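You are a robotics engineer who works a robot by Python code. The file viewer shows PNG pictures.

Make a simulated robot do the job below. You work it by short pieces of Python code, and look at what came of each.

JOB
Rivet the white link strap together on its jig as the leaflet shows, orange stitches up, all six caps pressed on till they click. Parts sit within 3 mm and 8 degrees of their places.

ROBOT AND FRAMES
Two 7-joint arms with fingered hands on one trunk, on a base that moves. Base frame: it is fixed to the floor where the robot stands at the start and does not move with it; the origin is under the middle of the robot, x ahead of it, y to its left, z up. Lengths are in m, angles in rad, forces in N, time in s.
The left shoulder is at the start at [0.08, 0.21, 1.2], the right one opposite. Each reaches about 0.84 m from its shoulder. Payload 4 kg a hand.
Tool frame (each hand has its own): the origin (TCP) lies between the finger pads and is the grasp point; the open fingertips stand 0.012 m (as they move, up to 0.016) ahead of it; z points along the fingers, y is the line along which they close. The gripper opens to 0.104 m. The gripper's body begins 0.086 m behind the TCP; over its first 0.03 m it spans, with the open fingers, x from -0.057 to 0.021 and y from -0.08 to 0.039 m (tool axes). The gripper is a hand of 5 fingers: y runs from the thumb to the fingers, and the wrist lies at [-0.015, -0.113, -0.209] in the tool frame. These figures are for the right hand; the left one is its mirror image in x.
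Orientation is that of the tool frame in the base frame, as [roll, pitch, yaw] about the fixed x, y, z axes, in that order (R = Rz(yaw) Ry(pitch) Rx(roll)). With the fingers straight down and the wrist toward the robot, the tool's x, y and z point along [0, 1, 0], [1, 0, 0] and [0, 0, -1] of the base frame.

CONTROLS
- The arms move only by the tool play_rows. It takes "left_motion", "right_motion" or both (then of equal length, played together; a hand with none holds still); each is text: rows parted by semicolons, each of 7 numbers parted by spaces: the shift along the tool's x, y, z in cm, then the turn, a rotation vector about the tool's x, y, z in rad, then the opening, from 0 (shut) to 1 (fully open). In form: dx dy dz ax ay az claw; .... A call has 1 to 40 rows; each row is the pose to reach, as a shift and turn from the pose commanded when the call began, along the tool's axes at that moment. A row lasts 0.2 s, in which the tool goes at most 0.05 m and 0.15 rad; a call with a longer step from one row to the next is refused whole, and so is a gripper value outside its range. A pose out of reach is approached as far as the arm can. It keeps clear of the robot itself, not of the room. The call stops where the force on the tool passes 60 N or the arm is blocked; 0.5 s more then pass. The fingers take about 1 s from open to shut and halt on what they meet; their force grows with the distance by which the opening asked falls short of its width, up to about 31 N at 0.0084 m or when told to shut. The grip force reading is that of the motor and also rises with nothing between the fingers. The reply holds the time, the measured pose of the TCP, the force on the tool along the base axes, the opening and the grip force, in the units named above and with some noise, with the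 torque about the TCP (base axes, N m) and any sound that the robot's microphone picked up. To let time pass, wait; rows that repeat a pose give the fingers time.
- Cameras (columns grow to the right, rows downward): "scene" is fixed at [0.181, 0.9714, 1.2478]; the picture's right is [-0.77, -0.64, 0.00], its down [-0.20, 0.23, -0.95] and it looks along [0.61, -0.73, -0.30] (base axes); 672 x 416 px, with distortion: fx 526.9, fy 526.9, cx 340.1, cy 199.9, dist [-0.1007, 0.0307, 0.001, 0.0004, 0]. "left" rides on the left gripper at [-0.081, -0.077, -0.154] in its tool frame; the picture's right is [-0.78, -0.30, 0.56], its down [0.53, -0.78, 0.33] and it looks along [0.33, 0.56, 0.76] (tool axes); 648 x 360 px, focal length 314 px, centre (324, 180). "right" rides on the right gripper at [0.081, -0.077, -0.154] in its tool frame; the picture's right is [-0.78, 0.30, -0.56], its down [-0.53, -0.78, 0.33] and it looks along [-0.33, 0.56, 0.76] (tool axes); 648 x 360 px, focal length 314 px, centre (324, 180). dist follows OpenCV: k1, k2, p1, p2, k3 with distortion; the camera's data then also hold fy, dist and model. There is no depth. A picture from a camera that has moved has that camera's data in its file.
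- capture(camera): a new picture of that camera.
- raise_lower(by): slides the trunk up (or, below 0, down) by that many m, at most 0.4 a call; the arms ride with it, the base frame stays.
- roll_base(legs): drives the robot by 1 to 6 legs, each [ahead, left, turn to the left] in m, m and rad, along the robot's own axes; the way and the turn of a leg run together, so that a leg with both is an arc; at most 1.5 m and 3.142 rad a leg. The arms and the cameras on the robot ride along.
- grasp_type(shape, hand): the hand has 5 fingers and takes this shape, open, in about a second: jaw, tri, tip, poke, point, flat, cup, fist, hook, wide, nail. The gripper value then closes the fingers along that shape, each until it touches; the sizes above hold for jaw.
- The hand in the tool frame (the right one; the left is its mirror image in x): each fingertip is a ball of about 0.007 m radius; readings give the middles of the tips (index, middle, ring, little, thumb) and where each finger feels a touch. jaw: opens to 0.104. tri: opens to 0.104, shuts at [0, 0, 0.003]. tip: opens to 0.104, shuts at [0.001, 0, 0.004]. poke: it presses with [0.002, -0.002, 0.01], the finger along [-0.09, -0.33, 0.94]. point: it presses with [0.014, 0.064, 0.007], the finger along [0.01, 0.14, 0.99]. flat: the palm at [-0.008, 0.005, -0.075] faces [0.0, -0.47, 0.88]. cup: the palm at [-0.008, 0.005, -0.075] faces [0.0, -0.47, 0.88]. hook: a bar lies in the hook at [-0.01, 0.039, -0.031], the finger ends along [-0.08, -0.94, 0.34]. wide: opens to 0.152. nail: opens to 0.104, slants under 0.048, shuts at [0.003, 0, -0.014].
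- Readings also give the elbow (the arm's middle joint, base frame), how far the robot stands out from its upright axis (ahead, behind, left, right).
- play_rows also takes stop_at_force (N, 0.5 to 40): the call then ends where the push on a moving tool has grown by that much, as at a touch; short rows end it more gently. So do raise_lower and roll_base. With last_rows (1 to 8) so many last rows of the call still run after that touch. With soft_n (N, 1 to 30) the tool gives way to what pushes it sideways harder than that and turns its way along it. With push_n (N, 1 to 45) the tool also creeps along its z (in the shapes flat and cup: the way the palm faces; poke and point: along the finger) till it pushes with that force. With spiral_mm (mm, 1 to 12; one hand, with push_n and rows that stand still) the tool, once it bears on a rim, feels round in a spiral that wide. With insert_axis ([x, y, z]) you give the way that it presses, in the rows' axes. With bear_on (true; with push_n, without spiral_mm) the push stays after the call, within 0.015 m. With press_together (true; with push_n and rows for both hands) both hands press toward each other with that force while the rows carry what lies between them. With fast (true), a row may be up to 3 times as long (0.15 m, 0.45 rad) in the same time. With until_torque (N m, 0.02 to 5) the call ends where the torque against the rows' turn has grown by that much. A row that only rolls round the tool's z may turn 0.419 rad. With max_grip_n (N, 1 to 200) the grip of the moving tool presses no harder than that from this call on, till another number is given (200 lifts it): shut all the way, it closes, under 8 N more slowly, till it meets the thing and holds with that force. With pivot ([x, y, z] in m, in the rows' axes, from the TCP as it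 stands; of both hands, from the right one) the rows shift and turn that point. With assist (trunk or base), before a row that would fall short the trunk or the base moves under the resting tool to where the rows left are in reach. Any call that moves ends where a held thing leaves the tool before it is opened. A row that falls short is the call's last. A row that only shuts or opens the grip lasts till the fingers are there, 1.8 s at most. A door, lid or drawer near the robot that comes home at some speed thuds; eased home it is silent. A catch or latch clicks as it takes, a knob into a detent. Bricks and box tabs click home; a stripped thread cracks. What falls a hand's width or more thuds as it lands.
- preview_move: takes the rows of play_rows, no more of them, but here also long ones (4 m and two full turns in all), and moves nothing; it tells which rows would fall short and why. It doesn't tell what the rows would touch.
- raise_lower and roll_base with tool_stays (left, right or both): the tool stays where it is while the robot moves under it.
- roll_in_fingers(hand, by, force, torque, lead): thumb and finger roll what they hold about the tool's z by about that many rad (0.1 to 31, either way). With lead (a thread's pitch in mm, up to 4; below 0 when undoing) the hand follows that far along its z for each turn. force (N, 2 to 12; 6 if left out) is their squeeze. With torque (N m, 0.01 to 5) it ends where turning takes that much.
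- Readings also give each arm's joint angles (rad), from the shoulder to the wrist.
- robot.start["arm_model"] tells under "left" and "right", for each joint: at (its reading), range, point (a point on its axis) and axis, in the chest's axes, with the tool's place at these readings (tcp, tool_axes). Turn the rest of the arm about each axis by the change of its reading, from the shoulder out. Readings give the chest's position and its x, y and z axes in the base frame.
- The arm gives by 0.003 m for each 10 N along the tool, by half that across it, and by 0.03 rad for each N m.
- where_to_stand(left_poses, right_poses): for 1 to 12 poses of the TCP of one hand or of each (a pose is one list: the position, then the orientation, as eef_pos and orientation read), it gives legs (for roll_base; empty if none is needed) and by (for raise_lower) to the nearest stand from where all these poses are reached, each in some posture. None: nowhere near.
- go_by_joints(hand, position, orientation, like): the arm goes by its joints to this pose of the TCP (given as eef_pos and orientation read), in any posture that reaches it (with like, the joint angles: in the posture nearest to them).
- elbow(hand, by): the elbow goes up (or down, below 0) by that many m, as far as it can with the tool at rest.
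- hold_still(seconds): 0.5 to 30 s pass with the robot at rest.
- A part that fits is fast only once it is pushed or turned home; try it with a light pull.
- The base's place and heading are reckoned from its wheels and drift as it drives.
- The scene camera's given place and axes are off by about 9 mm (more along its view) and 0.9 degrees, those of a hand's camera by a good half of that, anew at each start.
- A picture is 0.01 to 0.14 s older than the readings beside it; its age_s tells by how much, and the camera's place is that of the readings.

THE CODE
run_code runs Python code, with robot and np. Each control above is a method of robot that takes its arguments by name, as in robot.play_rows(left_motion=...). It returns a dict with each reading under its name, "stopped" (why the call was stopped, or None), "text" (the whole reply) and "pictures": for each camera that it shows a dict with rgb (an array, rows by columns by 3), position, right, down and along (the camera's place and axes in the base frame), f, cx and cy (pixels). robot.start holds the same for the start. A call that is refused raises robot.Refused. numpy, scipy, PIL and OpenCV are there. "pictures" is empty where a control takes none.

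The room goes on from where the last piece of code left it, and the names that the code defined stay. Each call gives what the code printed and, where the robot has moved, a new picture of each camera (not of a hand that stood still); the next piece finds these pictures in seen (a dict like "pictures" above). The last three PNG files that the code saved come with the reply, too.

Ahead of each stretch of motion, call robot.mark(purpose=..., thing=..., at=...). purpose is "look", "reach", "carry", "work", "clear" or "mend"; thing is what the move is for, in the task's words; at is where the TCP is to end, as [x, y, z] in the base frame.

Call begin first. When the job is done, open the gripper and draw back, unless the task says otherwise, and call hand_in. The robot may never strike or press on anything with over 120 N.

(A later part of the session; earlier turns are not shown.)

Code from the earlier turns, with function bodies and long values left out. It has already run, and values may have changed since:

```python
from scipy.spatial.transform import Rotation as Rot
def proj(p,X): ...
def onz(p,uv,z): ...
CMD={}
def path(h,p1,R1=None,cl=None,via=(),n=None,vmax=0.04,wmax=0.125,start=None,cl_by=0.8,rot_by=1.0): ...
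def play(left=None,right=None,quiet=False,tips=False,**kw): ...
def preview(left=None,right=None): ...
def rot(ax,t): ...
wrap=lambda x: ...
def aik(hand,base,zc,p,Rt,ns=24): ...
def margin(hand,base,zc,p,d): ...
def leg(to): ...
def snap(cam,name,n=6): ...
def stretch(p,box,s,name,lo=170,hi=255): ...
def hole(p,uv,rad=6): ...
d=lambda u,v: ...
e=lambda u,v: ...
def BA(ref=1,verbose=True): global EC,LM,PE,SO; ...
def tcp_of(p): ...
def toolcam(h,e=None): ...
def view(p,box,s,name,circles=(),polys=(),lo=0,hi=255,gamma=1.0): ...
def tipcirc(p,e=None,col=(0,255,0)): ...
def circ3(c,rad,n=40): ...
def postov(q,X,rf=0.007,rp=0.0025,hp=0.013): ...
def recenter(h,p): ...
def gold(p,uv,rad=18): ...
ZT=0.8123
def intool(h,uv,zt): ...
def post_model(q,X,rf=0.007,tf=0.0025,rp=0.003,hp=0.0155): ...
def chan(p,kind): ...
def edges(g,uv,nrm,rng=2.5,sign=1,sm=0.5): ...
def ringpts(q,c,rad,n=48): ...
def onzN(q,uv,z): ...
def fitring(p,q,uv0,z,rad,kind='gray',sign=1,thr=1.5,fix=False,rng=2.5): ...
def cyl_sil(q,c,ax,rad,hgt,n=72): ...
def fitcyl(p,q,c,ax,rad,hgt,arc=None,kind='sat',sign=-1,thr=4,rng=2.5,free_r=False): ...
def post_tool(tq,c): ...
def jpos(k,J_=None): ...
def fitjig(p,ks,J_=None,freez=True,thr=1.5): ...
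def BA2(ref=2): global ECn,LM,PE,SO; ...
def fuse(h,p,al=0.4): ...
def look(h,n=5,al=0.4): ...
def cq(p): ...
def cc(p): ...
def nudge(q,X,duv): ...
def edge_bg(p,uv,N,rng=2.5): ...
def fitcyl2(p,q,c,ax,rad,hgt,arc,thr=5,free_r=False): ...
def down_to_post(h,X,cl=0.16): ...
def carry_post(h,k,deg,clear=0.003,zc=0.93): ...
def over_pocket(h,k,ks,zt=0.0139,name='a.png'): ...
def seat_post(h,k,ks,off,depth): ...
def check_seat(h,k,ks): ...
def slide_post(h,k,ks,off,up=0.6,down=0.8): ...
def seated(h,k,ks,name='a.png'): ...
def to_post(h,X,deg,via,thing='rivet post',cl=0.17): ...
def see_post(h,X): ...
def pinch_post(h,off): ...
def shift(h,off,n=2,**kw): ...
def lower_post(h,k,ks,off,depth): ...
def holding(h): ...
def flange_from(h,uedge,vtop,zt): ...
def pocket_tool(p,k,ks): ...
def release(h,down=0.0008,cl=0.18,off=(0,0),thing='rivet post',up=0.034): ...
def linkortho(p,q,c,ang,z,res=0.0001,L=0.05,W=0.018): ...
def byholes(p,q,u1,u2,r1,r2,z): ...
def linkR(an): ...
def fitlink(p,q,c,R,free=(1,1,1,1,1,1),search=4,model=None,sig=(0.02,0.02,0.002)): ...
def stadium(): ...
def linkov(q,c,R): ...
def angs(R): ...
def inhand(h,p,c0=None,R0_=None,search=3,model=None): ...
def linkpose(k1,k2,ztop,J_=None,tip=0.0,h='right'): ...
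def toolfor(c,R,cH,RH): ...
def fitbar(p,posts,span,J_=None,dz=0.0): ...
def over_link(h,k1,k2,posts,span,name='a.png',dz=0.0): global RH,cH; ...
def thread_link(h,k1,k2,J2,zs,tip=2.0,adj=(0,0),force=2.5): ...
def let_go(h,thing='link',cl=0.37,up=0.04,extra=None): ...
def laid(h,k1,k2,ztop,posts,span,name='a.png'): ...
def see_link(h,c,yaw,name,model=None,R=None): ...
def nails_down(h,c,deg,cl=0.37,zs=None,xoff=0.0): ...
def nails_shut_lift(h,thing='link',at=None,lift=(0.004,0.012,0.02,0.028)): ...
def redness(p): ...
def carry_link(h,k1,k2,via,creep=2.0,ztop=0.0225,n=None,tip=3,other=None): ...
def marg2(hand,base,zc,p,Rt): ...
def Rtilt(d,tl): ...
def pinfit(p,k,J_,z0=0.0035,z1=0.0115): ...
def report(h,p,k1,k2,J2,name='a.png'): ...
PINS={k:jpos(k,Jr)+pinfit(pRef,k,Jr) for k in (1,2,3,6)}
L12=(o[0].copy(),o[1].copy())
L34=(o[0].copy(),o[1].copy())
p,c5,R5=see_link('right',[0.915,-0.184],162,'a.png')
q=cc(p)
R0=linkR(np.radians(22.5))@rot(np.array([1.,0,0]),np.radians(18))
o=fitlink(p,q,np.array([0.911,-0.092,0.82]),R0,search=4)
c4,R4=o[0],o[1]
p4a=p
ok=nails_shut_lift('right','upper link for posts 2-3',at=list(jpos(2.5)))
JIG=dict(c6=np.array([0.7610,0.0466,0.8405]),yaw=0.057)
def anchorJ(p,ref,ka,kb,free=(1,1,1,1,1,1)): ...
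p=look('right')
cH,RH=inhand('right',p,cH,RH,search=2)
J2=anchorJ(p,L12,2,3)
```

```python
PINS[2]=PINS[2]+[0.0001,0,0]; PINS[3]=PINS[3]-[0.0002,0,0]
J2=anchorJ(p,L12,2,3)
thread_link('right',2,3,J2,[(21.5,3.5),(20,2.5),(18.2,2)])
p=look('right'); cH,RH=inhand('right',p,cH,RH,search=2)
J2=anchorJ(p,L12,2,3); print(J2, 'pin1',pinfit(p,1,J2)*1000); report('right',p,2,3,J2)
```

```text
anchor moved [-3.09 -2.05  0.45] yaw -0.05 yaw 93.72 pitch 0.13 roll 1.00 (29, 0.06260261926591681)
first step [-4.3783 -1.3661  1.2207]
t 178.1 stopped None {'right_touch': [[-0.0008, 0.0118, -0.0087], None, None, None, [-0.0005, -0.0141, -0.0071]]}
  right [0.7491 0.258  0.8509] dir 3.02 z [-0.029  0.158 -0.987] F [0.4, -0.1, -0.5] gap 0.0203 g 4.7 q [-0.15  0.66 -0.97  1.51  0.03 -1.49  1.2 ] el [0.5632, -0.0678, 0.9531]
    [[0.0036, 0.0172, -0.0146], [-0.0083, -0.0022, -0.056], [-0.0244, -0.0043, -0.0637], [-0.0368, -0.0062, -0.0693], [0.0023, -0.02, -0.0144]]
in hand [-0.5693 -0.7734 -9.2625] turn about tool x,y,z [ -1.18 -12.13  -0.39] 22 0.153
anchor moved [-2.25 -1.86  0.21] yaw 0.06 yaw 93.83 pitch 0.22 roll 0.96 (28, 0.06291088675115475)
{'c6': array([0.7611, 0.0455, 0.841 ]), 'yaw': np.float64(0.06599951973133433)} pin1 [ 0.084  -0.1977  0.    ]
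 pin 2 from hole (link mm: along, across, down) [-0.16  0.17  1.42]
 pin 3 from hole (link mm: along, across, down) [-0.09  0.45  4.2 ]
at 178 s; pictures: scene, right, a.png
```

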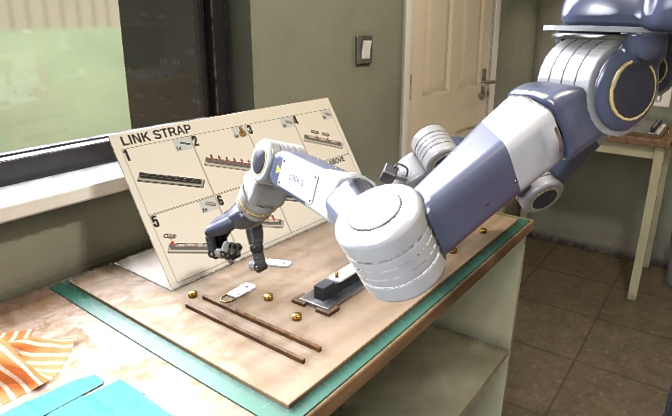

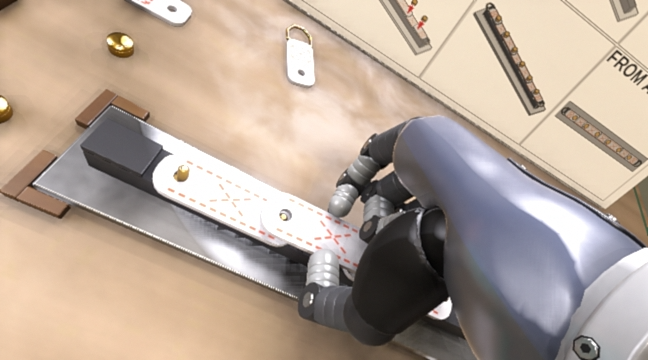

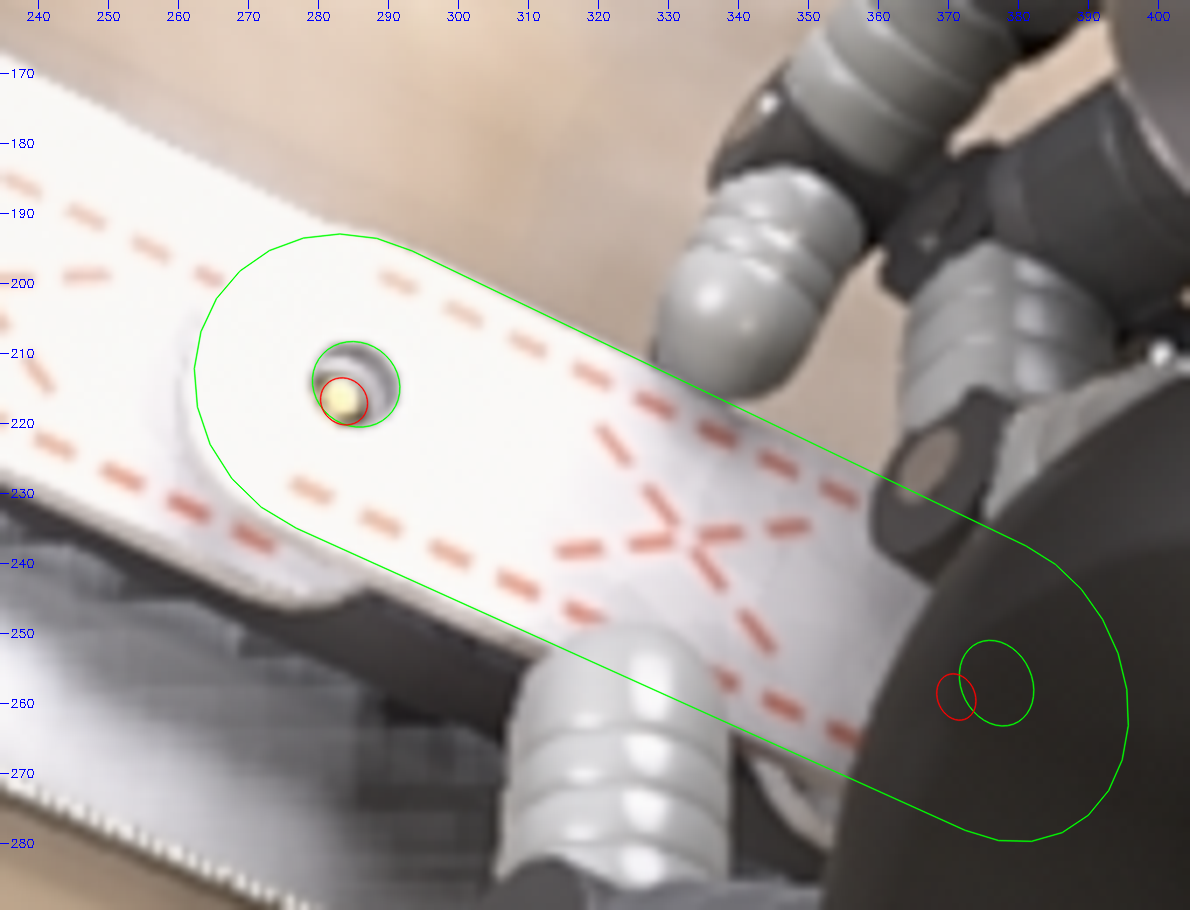

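```python
thread_link('right',2,3,J2,[(16.5,2),(15,2),(13.5,1.5),(12,1),(10.5,0.5)])
p=look('right'); cH,RH=inhand('right',p,cH,RH,search=2)
J2=anchorJ(p,L12,2,3); report('right',p,2,3,J2)
```

```text
first step [ 0.3133 -0.2708 -2.2747]
t 179.5 stopped None {'right_touch': [[-0.0004, 0.0122, -0.0084], None, None, None, [-0.0008, -0.0142, -0.007]]}
  right [0.7481 0.2574 0.843 ] dir 3.58 z [-0.033  0.2   -0.979] F [0.4, -0.1, -0.6] gap 0.0203 g 5.5 q [-0.12  0.61 -0.97  1.52  0.02 -1.43  1.19] el [0.551, -0.0754, 0.946]
    [[0.0036, 0.0172, -0.0146], [-0.0083, -0.0022, -0.056], [-0.0244, -0.0043, -0.0637], [-0.0368, -0.0062, -0.0693], [0.0023, -0.02, -0.0144]]
in hand [-0.4085 -0.9101 -9.3244] turn about tool x,y,z [ -1.26 -13.63  -0.39] 22 0.152
anchor moved [-1.25 -1.56  0.77] yaw -0.38 yaw 93.39 pitch 0.24 roll -1.79 (26, 0.038050265559391505)
 pin 2 from hole (link mm: along, across, down) [ 0.06  0.72 -6.74]
 pin 3 from hole (link mm: along, across, down) [ 0.1   0.23 -4.64]
at 180 s; pictures: scene, right, a.png
```

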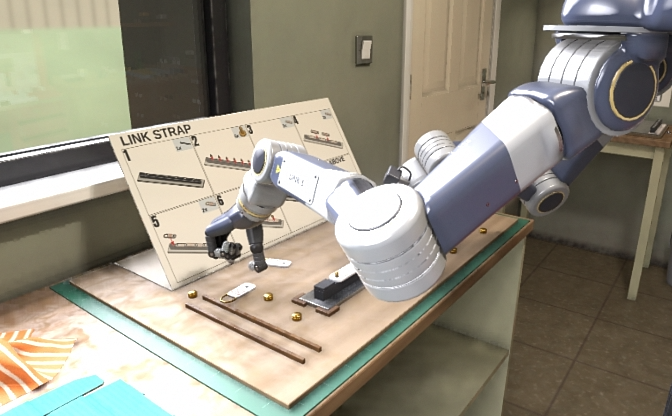

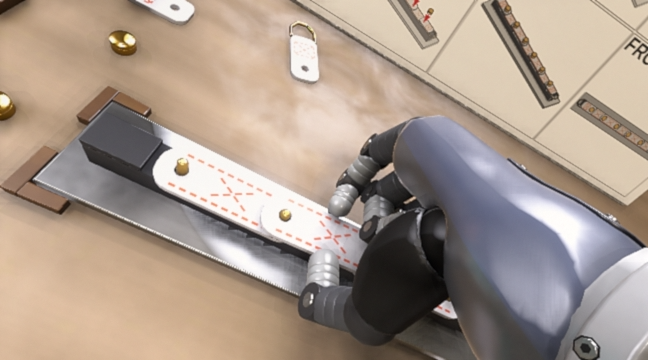

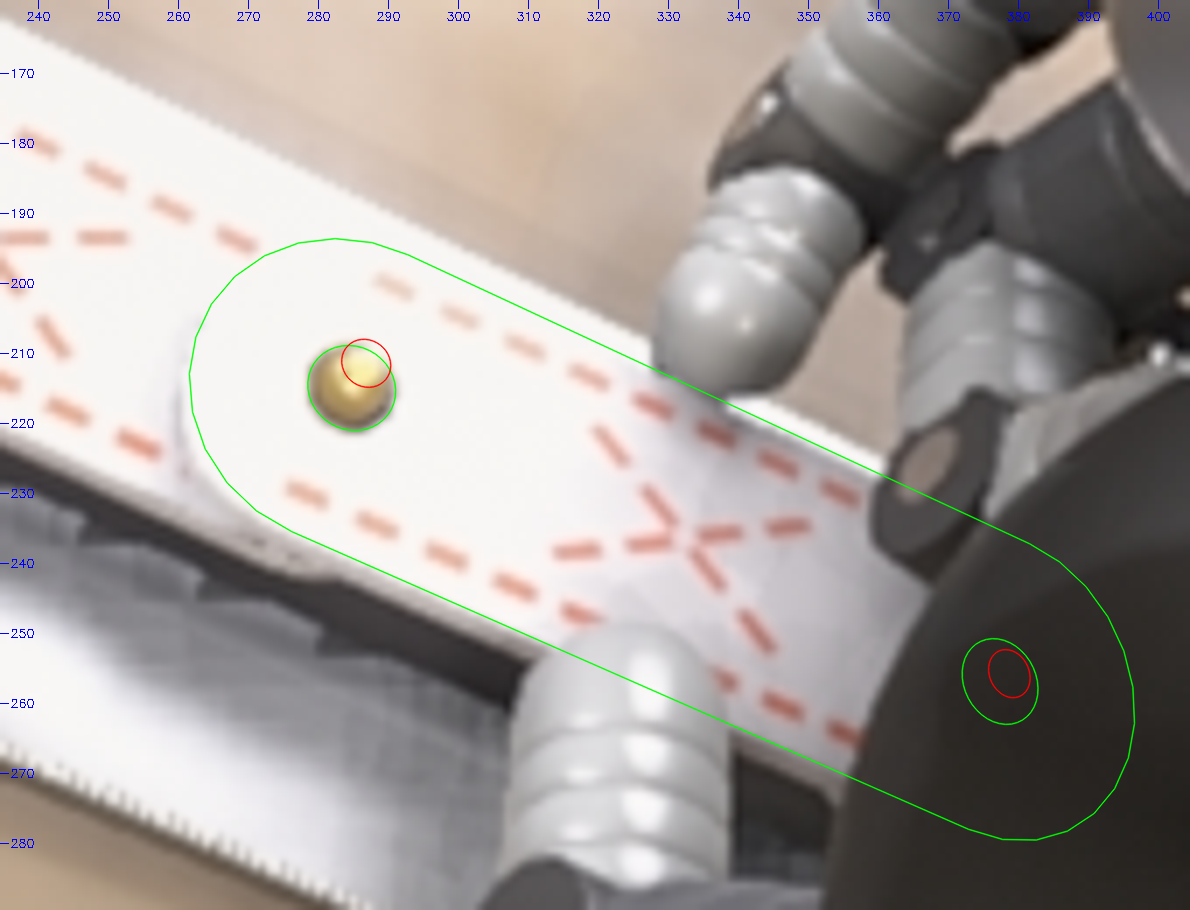

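```python
J2['c6']=J2['c6']+[-0.0002,0,-0.0005]
r=thread_link('right',2,3,J2,[(9,1.0),(7.3,0.6),(5.8,0.5)])
p=look('right'); c_,R_=inhand('right',p,cH,RH,search=2); P0,Rt=CMD['right']; print(P0+Rt@c_,angs(Rt@R_))
if (P0+Rt@c_)[2]<0.8485 and abs(np.degrees(np.arcsin((Rt@R_)[2,0])))<2.5:
    let_go('right')
    p=look('right'); q=cc(p); c,R=linkpose(2,3,0.006,J2); o=fitlink(p,q,c,R,search=3); print('link23',o[0],(o[0]-c)*1000,angs(o[1]),o[2:]); uv=proj(q,c)[0]
    view(p,(uv[0]-130,uv[1]-80,uv[0]+110,uv[1]+70),5,'a.png',gamma=0.9)
```

```text
first step [ 0.2643  0.3607 -1.7722]
t 180.9 stopped stopped in row 4 (right hand): the force on the tool changed by as much as was asked; the commanded pose now lies on the row's line, as far along as the tool got {'right_touch': [[-0.0002, 0.0115, -0.0081], None, None, None, [-0.0014, -0.0139, -0.0074]]}
  right [0.7478 0.2577 0.8398] dir 3.03 z [-0.036  0.224 -0.974] F [0.4, 0.0, 0.4] gap 0.0195 g 5.1 q [-0.11  0.59 -0.97  1.52  0.02 -1.4   1.2 ] el [0.5498, -0.0753, 0.9435]
    [[0.0015, 0.0167, -0.0128], [-0.0083, -0.0022, -0.056], [-0.0244, -0.0043, -0.0637], [-0.0368, -0.0062, -0.0693], [0.0019, -0.019, -0.0151]]
in hand [-0.9166 -0.5429 -9.213 ] turn about tool x,y,z [  0.86 -13.06  -0.88] 22 0.141
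[0.7477 0.2544 0.8485] yaw 94.01 pitch -0.02 roll 2.19
at 181 s; pictures: scene, right
```

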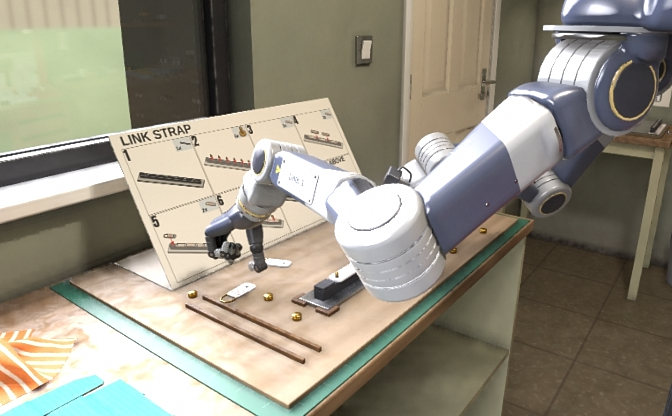

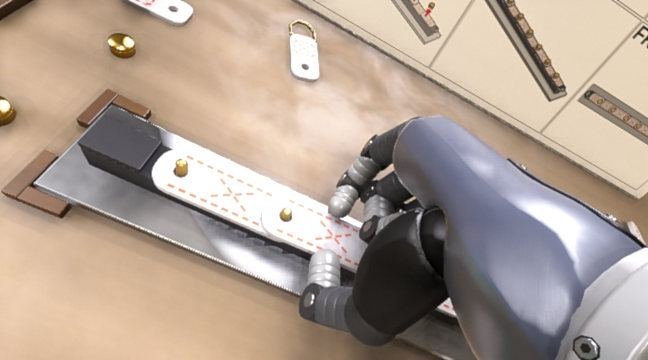

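```python
let_go('right')
p=look('right'); q=cc(p); c,R=linkpose(2,3,0.006,J2); o=fitlink(p,q,c,R,search=3); print('link23',o[0],(o[0]-c)*1000,angs(o[1]),o[2:]); uv=proj(q,c)[0]
o1=fitlink(p,q,L12[0],L12[1],search=3); print('link12',o1[0],angs(o1[1]),o1[2:])
view(p,(uv[0]-130,uv[1]-80,uv[0]+110,uv[1]+70),5,'a.png',gamma=0.9)
```

```text
t 183.9 stopped None {}
  right [0.7461 0.2576 0.8772] dir 3.05 z [-0.001  0.001 -1.   ] F [0.3, -0.3, -1.0] gap 0.0376 g 0.0 q [-0.26  0.77 -0.96  1.46  0.02 -1.68  1.17] el [0.586, -0.0408, 0.9767]
link23 [0.7481 0.2545 0.8487] [ 0.5722 -0.8356  1.6101] yaw 93.55 pitch -0.09 roll 0.71 (26, 0.02633943468933353)
link12 [0.7443 0.3158 0.8449] yaw 93.58 pitch -0.22 roll 1.23 (27, 0.051208372510998856)
at 184 s; pictures: scene, right, a.png
```

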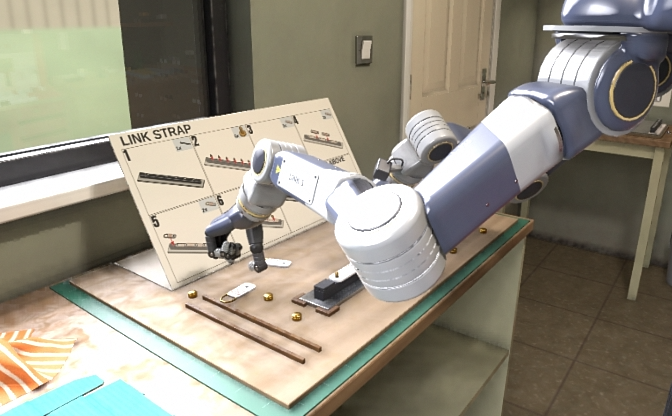

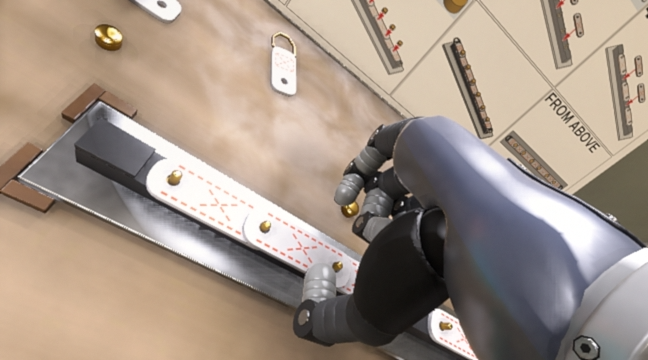

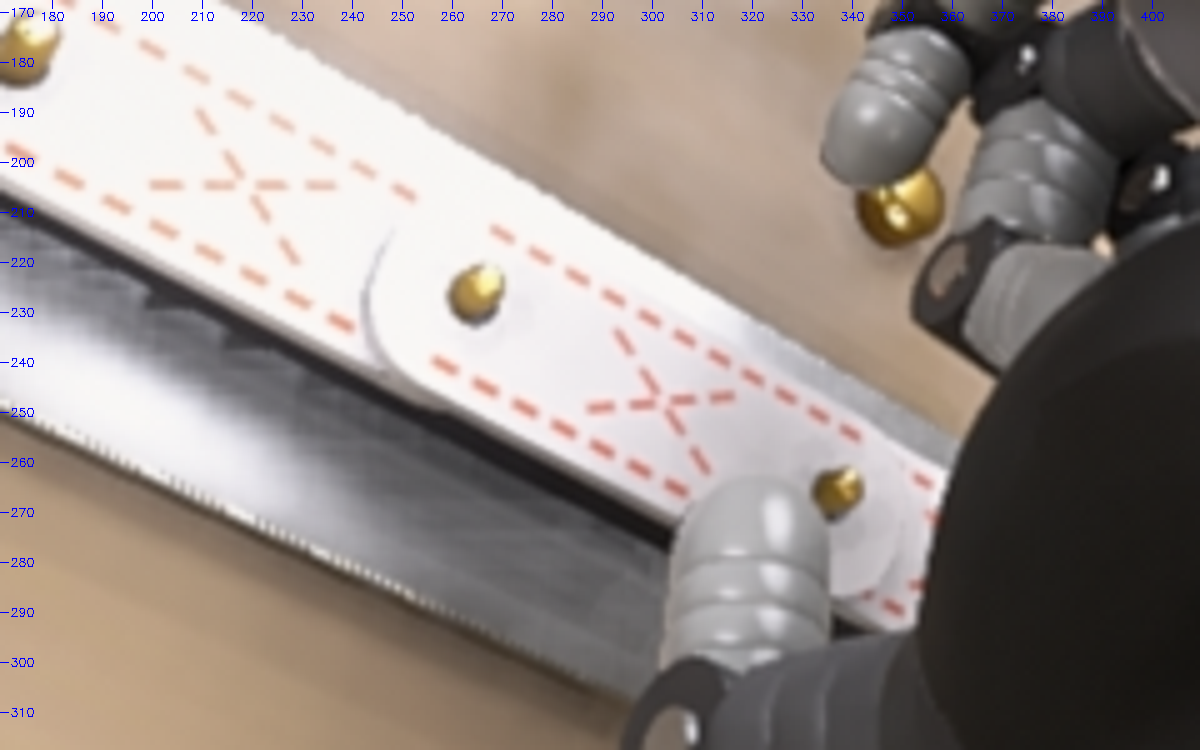

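```python
L23=(o[0]-(o1[0]-L12[0]),o[1].copy())
for k in (4,5): PINS[k]=PINS[3]+(PINS[6]-PINS[3])*(k-3)/3
print('pin5 here',(jpos(5,J2)+pinfit(p,5,J2)-(o1[0]-L12[0])-PINS[5])*1000)
Rg=linkR(np.radians(22.6))@rot(np.array([1.,0,0]),np.radians(15))@np.diag([1.,-1,-1])
tg=c4-Rg@np.array([0,-0.0007,-0.0102])
hov=tg-Rg[:,2]*0.038
w=path('right',hov,Rg,0.35,via=[[0.79,0.16,0.91],hov-Rg[:,2]*0.045])
print(tg,hov,len(w),preview(right=w))
robot.mark(purpose='reach',thing='upper link for posts 4-5',at=[float(v) for v in tg])
play(right=w+w[-1:])
p=look('right'); q=cc(p); o=fitlink(p,q,c4,R4,search=4); print(o[0],angs(o[1]),o[2:]); uv=proj(q,o[0])[0]
view(p,(uv[0]-90,uv[1]-65,uv[0]+90,uv[1]+65),6.5,'a.png',polys=linkov(q,o[0],o[1]),gamma=0.7)
```

```text
pin5 here [ 0.5146  0.7676 -0.8299]
[ 0.9113 -0.0907  0.809 ] [ 0.9151 -0.0998  0.8457] 14 every row is in reach
right fingertips at the last pose, as now bent (base frame): [[0.929, -0.125, 0.852], [0.913, -0.111, 0.891], [0.896, -0.116, 0.9], [0.887, -0.121, 0.907], [0.909, -0.077, 0.867]]
t 187.8 stopped None {}
  right [ 0.9163 -0.1015  0.844 ] dir -67.07 z [-0.1    0.239 -0.966] F [0.1, -1.1, 0.1] gap 0.0376 g 0.0 q [ 0.26  0.87 -0.53  1.02  0.03 -1.73  1.36] el [0.6003, -0.1401, 0.9956]
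[ 0.9128 -0.0929  0.8155] yaw 24.08 pitch -1.32 roll -0.30 (21, 0.12596054965354142)
at 188 s; pictures: scene, right, a.png
```

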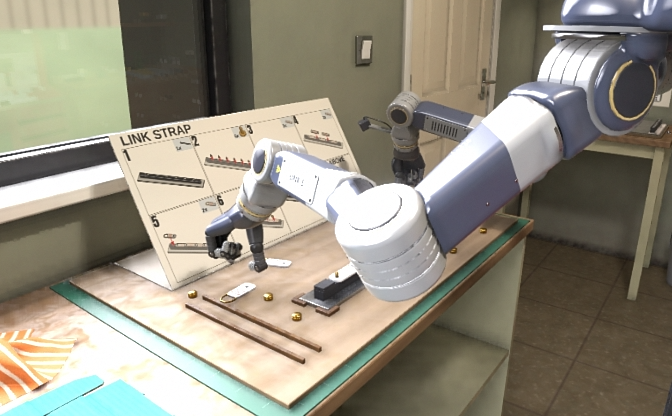

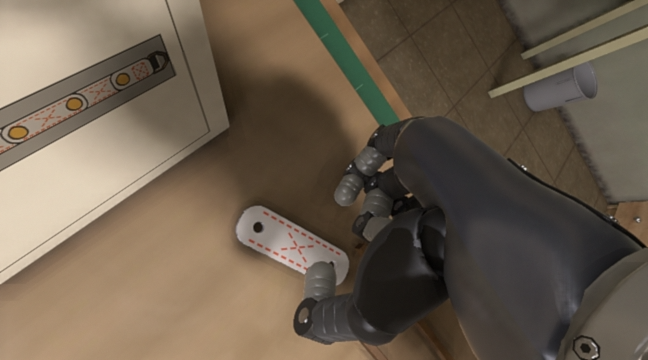

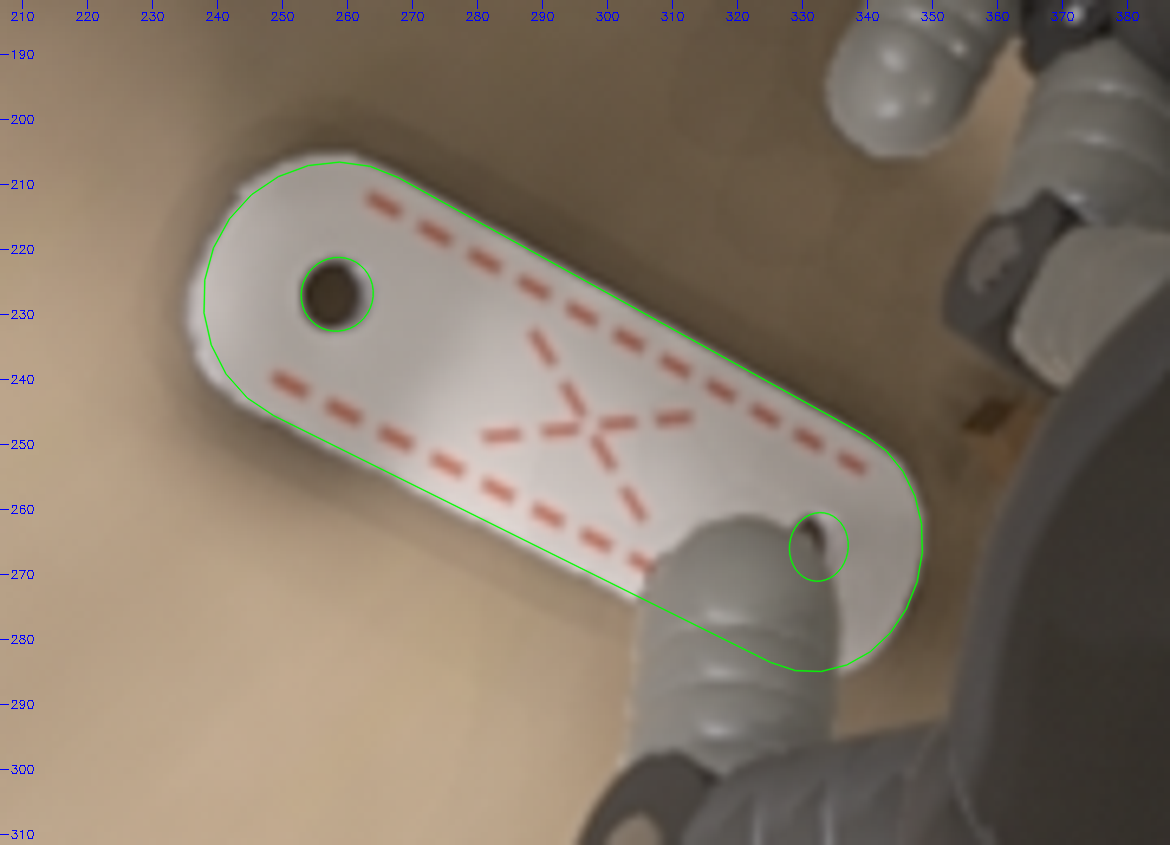

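```python
p=look('right'); q=cc(p)
for R0,z in ((linkR(np.radians(24)),0.8155),(R4,0.819)):
    o=fitlink(p,q,np.array([0.9128,-0.0929,z]),R0,search=3); o=fitlink(p,q,o[0],o[1],search=0); print(o[0],angs(o[1]),o[2:])
o_=fitlink(p,q,np.array([0.9128,-0.0929,0.819]),R4,search=3,free=(1,1,1,0,1,1)); print('roll fixed',o_[0],angs(o_[1]),o_[2:])
qa=cc(p4a); ra=[onz(qa,uv,0.8205) for uv in ((264,109),(260,158),(260,165))]; print(ra)
view(p,(200,150,440,360),5,'a.png',polys=linkov(q,o[0],o[1])+[(proj(q,circ3(x,0.002)),(255,0,0)) for x in ra],gamma=0.6)
```

```text
[ 0.9132 -0.0933  0.8153] yaw 24.22 pitch -0.14 roll 0.12 (20, 0.11439513229923648)
[ 0.9132 -0.0933  0.8153] yaw 24.22 pitch -0.13 roll 0.13 (20, 0.11475045879390677)
roll fixed [ 0.9156 -0.0912  0.8201] yaw 23.21 pitch 7.23 roll 16.09 (19, 0.46608877491327405)
[array([ 0.8773, -0.0892,  0.8205]), array([ 0.8792, -0.1296,  0.8205]), array([ 0.8799, -0.1348,  0.8205])]
at 188 s; pictures: a.png
```

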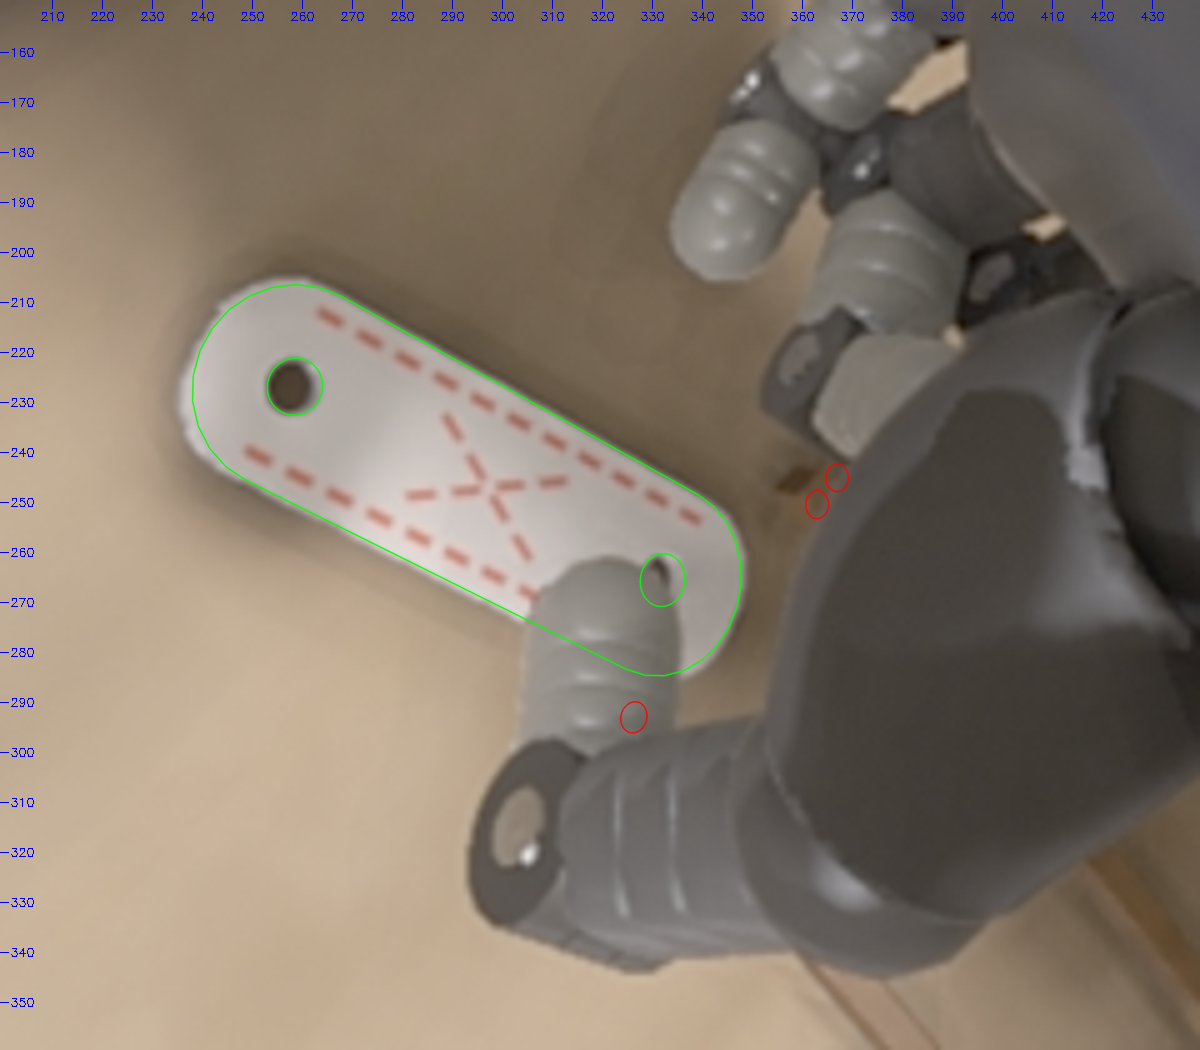

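```python
c4=o[0]
nails_down('right',c4,-65.8,cl=0.37)
ok=nails_shut_lift('right','upper link for posts 4-5',at=list(jpos(4.5)))
if ok:
    p=look('right'); cH,RH=inhand('right',p); view(p,(235,160,405,290),7,'a.png',polys=linkov(toolcam('right'),cH,RH),gamma=0.8)
```

```text
t 190.2 stopped None {'right_touch': [[0.0053, 0.0221, -0.0071], None, None, None, [-0.0001, -0.0254, -0.0072]]}
  right [ 0.9146 -0.0913  0.8054] dir -65.82 z [ 0.002 -0.002 -1.   ] F [-1.1, 0.1, 2.4] gap 0.0377 g 0.2 q [ 0.2   0.78 -0.7   1.   -0.18 -1.64  1.54] el [0.5855, -0.1313, 0.976]
t 191.1 stopped None {'right_touch': [[0.0031, 0.0113, -0.0076], None, None, None, [0.0019, -0.0146, -0.0105]]}
  right [ 0.9158 -0.0903  0.806 ] dir -65.76 z [ 0.005 -0.001 -1.   ] F [0.8, -0.1, 4.1] gap 0.0222 g 3.3 q [ 0.2   0.78 -0.7   1.   -0.18 -1.63  1.54] el [0.5851, -0.1315, 0.9753]
    [[0.0033, 0.0172, -0.0129], [-0.0084, -0.0038, -0.0476], [-0.0251, -0.0066, -0.0547], [-0.0367, -0.0076, -0.0616], [0.0023, -0.0211, -0.0151]]
t 192.4 stopped None {'right_touch': [[-0.0011, 0.0126, -0.0081], None, None, None, [-0.0004, -0.0141, -0.0071]]}
  right [ 0.9145 -0.0915  0.8323] dir -65.88 z [ 0.    -0.001 -1.   ] F [-0.7, 0.3, 0.7] gap 0.0195 g 5.8 q [ 0.2   0.81 -0.69  1.05 -0.17 -1.7   1.51] el [0.5889, -0.1313, 0.9806]
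    [[0.0033, 0.0172, -0.0129], [-0.0075, -0.0035, -0.0566], [-0.0255, -0.0064, -0.0628], [-0.0361, -0.0066, -0.0695], [0.0029, -0.0199, -0.014]]
in hand [  0.3648  -2.3767 -12.4867] turn about tool x,y,z [ 3.13 -1.14 -3.67] 15 0.279
at 192 s; pictures: scene, right, a.png
```

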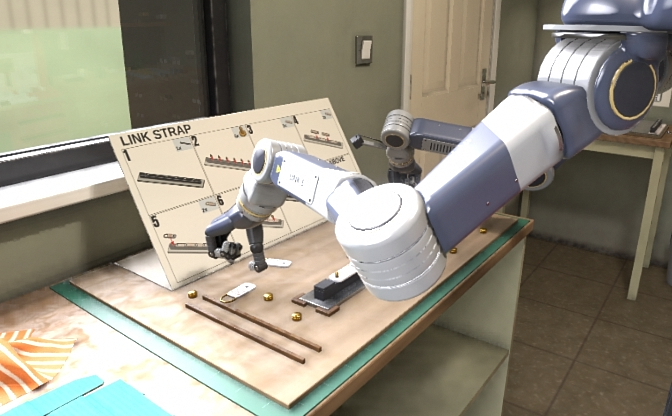

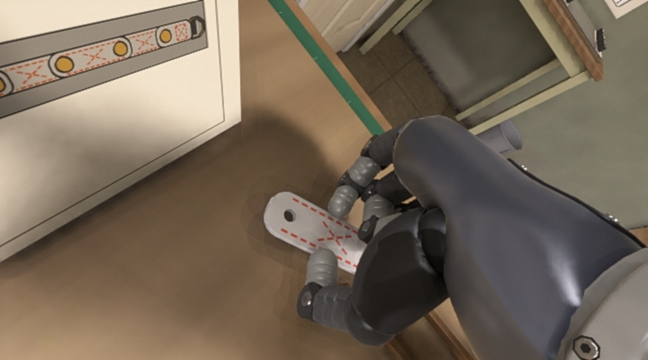

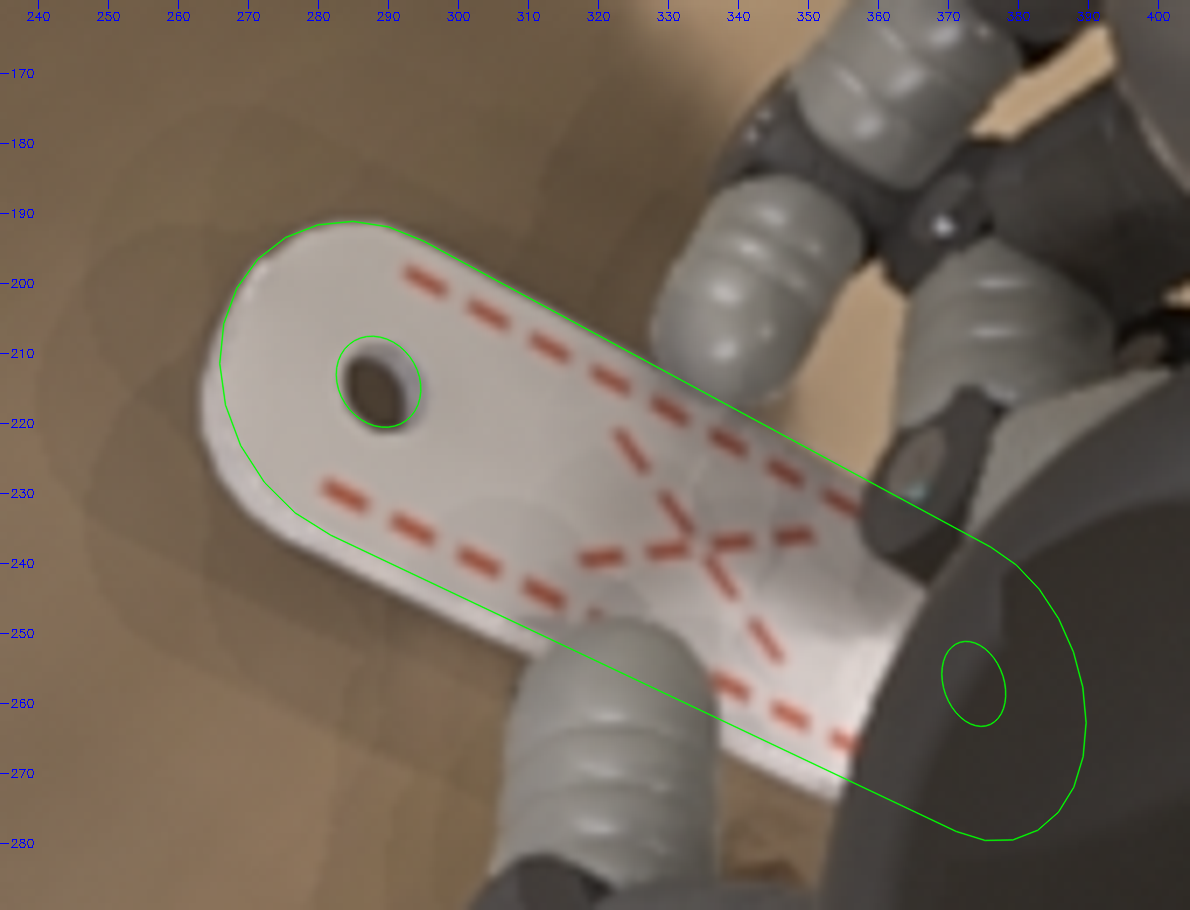

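```python
cH=np.array([-0.0008,-0.0012,-0.0098]); RH=Rot.from_rotvec(np.radians([0.5,-3,-2.5])).as_matrix()@np.diag([1.,-1,-1])
JIG=dict(c6=np.array([0.7605,0.0460,0.8410]),yaw=0.057)
carry_link('right',4,5,[[0.90,-0.07,0.895]],creep=7,ztop=0.0235)
p=look('right'); cH,RH=inhand('right',p,cH,RH,search=3); cH,RH=inhand('right',p,cH,RH,search=0)
J2=anchorJ(p,L34,4,5); print(J2,'pin3',pinfit(p,3,J2,z0=0.0068)*1000,'pin2',pinfit(p,2,J2,z0=0.0068)*1000)
J3=anchorJ(p,L23,4,5); print(jpos(4,J2),jpos(4,J3),jpos(5,J2),jpos(5,J3))
report('right',p,4,5,J2)
```

```text
t 196.0 stopped None {'right_touch': [[-0.0014, 0.0117, -0.0081], None, None, None, [-0.0014, -0.0145, -0.0068]]}
  right [0.7573 0.1369 0.8517] dir 0.56 z [ 0.01   0.124 -0.992] F [-0.6, 0.6, 0.2] gap 0.0194 g 4.6 q [ 0.26  0.4  -1.03  1.8  -0.08 -1.49  0.91] el [0.4924, -0.1284, 0.9176]
in hand [-1.879  -0.8319 -9.166 ] turn about tool x,y,z [-0.49 -7.55 -1.84] 22 0.082
in hand [-1.8808 -0.8305 -9.1631] turn about tool x,y,z [-0.49 -7.56 -1.83] 22 0.083
anchor moved [-1.78 -0.53  0.7 ] yaw 0.56 yaw 93.81 pitch -0.06 roll 1.04 (26, 0.09250465566165644)
{'c6': array([0.7621, 0.0467, 0.8415]), 'yaw': np.float64(0.07124129076448882)} pin3 [-0.4856 -1.0982  0.    ] pin2 [ 0.2972 -1.4669  0.    ]
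anchor moved [-1.61 -1.11  0.85] yaw 0.25 yaw 93.80 pitch 0.23 roll 0.49 (30, 0.03678601433058759)
[0.7536 0.1664 0.8415] [0.7538 0.1658 0.8416] [0.7578 0.1066 0.8415] [0.7578 0.106  0.8416]
 pin 4 from hole (link mm: along, across, down) [ 1.74 -1.3   4.86]
 pin 5 from hole (link mm: along, across, down) [1.77 0.37 5.46]
at 196 s; pictures: scene, right, a.png
```

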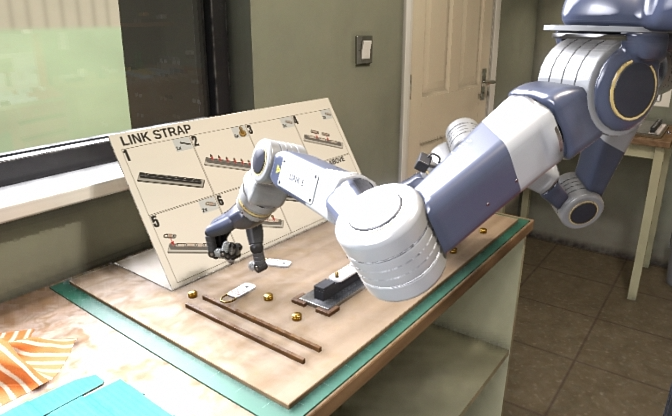

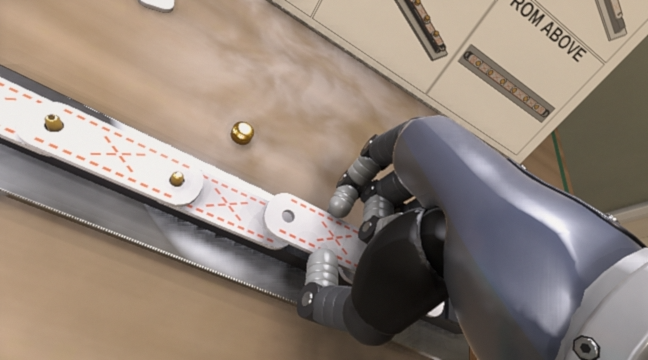

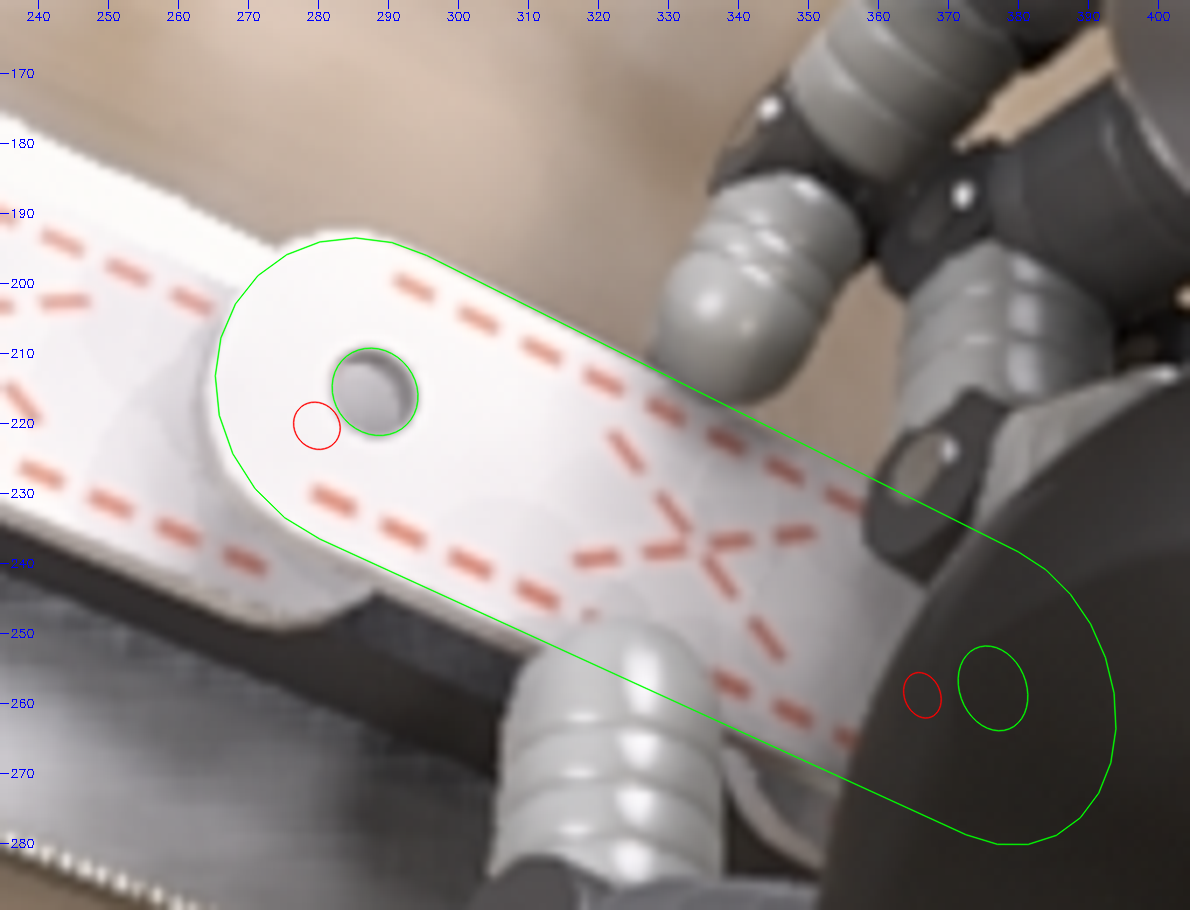

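```python
def mixJ(Ja,Jb,k,yaw=None,add=(0,0,0)):
    J_=dict(c6=np.zeros(3),yaw=(Ja['yaw']+Jb['yaw'])/2 if yaw is None else yaw); J_['c6']=(jpos(k,Ja)+jpos(k,Jb))/2+np.array(add)*1e-3-jpos(k,J_); return J_
J2=mixJ(J2,J3,4,0.066,(-0.2,-0.5,0))
thread_link('right',4,5,J2,[(21,1.5),(19.5,2),(18.2,2)])
p=look('right'); cH,RH=inhand('right',p,cH,RH,search=2)
Ja=anchorJ(p,L34,4,5); Jb=anchorJ(p,L23,4,5); J2=mixJ(Ja,Jb,4,None,(-0.2,-0.5,0)); print(J2,'pin3',pinfit(p,3,J2,z0=0.0068)*1000,'pin2',pinfit(p,2,J2,z0=0.0068)*1000)
report('right',p,4,5,J2)
```

```text
first step [-0.829   0.7293 -0.176 ]
t 197.1 stopped None {'right_touch': [[-0.0003, 0.0114, -0.0079], None, None, None, [-0.0009, -0.0133, -0.0071]]}
  right [0.7554 0.1384 0.8514] dir 1.92 z [-0.016  0.098 -0.995] F [-0.1, -0.5, -0.6] gap 0.0194 g 4.8 q [ 0.24  0.43 -1.02  1.79 -0.04 -1.52  0.89] el [0.4978, -0.1266, 0.9245]
    [[0.0033, 0.0172, -0.0129], [-0.0075, -0.0035, -0.0566], [-0.0246, -0.0055, -0.0646], [-0.0359, -0.0058, -0.0689], [0.0029, -0.0199, -0.014]]
in hand [-1.8431 -0.8402 -9.2111] turn about tool x,y,z [-0.55 -8.03 -1.8 ] 22 0.074
anchor moved [-0.78 -0.45 -0.94] yaw 0.39 yaw 93.65 pitch -0.20 roll 1.05 (25, 0.09920456165481539)
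anchor moved [-0.38 -1.04 -1.06] yaw 0.12 yaw 93.67 pitch 0.23 roll 0.35 (30, 0.033613166159938146)
{'c6': array([0.7624, 0.0459, 0.8398]), 'yaw': np.float64(0.06604339880219323)} pin3 [-0.5857 -0.3564  0.    ] pin2 [-0.1144 -0.8083  0.    ]
 pin 4 from hole (link mm: along, across, down) [0.18 1.22 3.18]
 pin 5 from hole (link mm: along, across, down) [0.24 1.3  5.72]
at 197 s; pictures: scene, a.png
```

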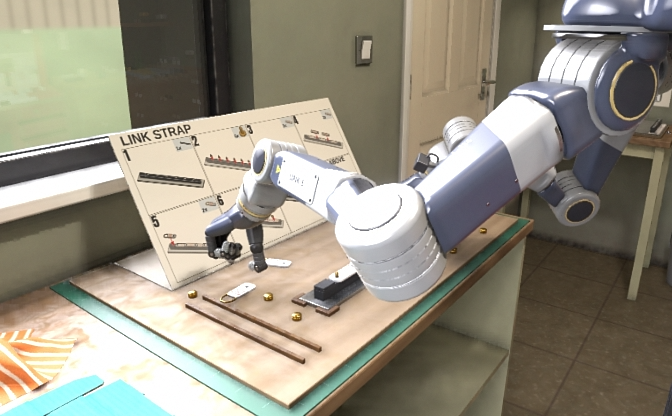

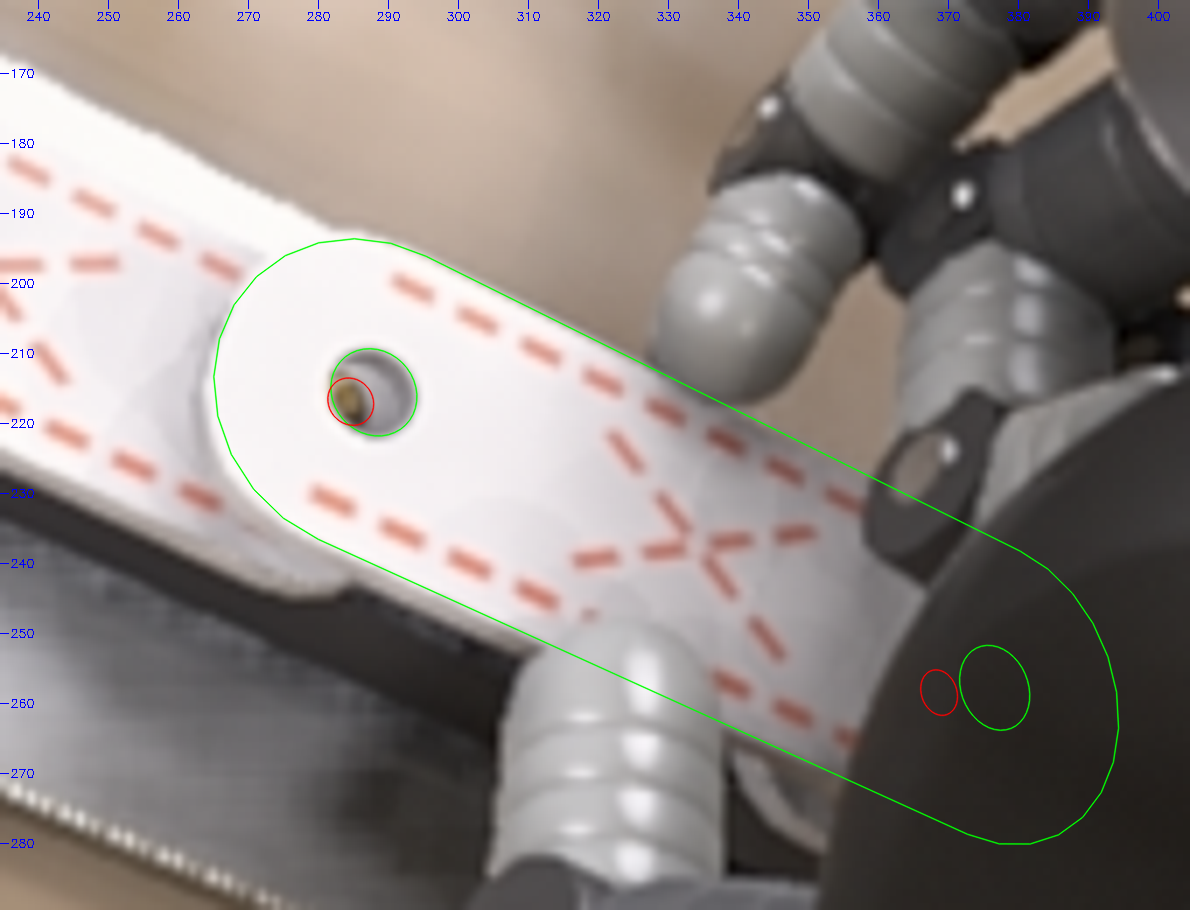

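```python
J2['c6']=J2['c6']+[-0.0004,0,0]
thread_link('right',4,5,J2,[(18.5,2.3),(16.7,2),(15,2),(13.5,1.5),(12,1),(10.5,0.5)])
p=look('right'); cH,RH=inhand('right',p,cH,RH,search=2)
Ja=anchorJ(p,L34,4,5); Jb=anchorJ(p,L23,4,5); J2=mixJ(Ja,Jb,4,None,(-0.5,-0.5,0)); report('right',p,4,5,J2)
```

```text
first step [ 0.8606 -0.0033 -1.9458]
t 198.8 stopped None {'right_touch': [[-0.0022, 0.0124, -0.0081], None, None, None, [-0.0016, -0.0152, -0.0073]]}
  right [0.7572 0.1383 0.8408] dir 1.89 z [-0.018  0.126 -0.992] F [0.6, 0.1, 0.3] gap 0.0195 g 5.9 q [ 0.28  0.39 -1.02  1.78 -0.05 -1.45  0.87] el [0.4828, -0.1297, 0.9177]
    [[0.0031, 0.0164, -0.0137], [-0.0075, -0.0035, -0.0566], [-0.0246, -0.0048, -0.0645], [-0.0359, -0.0058, -0.0689], [0.0013, -0.0194, -0.0144]]
in hand [-2.3829 -1.3143 -9.075 ] turn about tool x,y,z [-3.23 -8.86 -4.15] 22 0.069
anchor moved [-1.67 -0.55  0.61] yaw 0.19 yaw 93.45 pitch -0.31 roll 0.67 (26, 0.09408187434060267)
anchor moved [-1.11 -1.07  0.34] yaw 0.03 yaw 93.58 pitch 0.09 roll 0.32 (30, 0.03489922284217073)
 pin 4 from hole (link mm: along, across, down) [ 0.76  1.03 -8.11]
 pin 5 from hole (link mm: along, across, down) [ 0.82 -1.38 -6.65]
at 199 s; pictures: scene, right, a.png
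```

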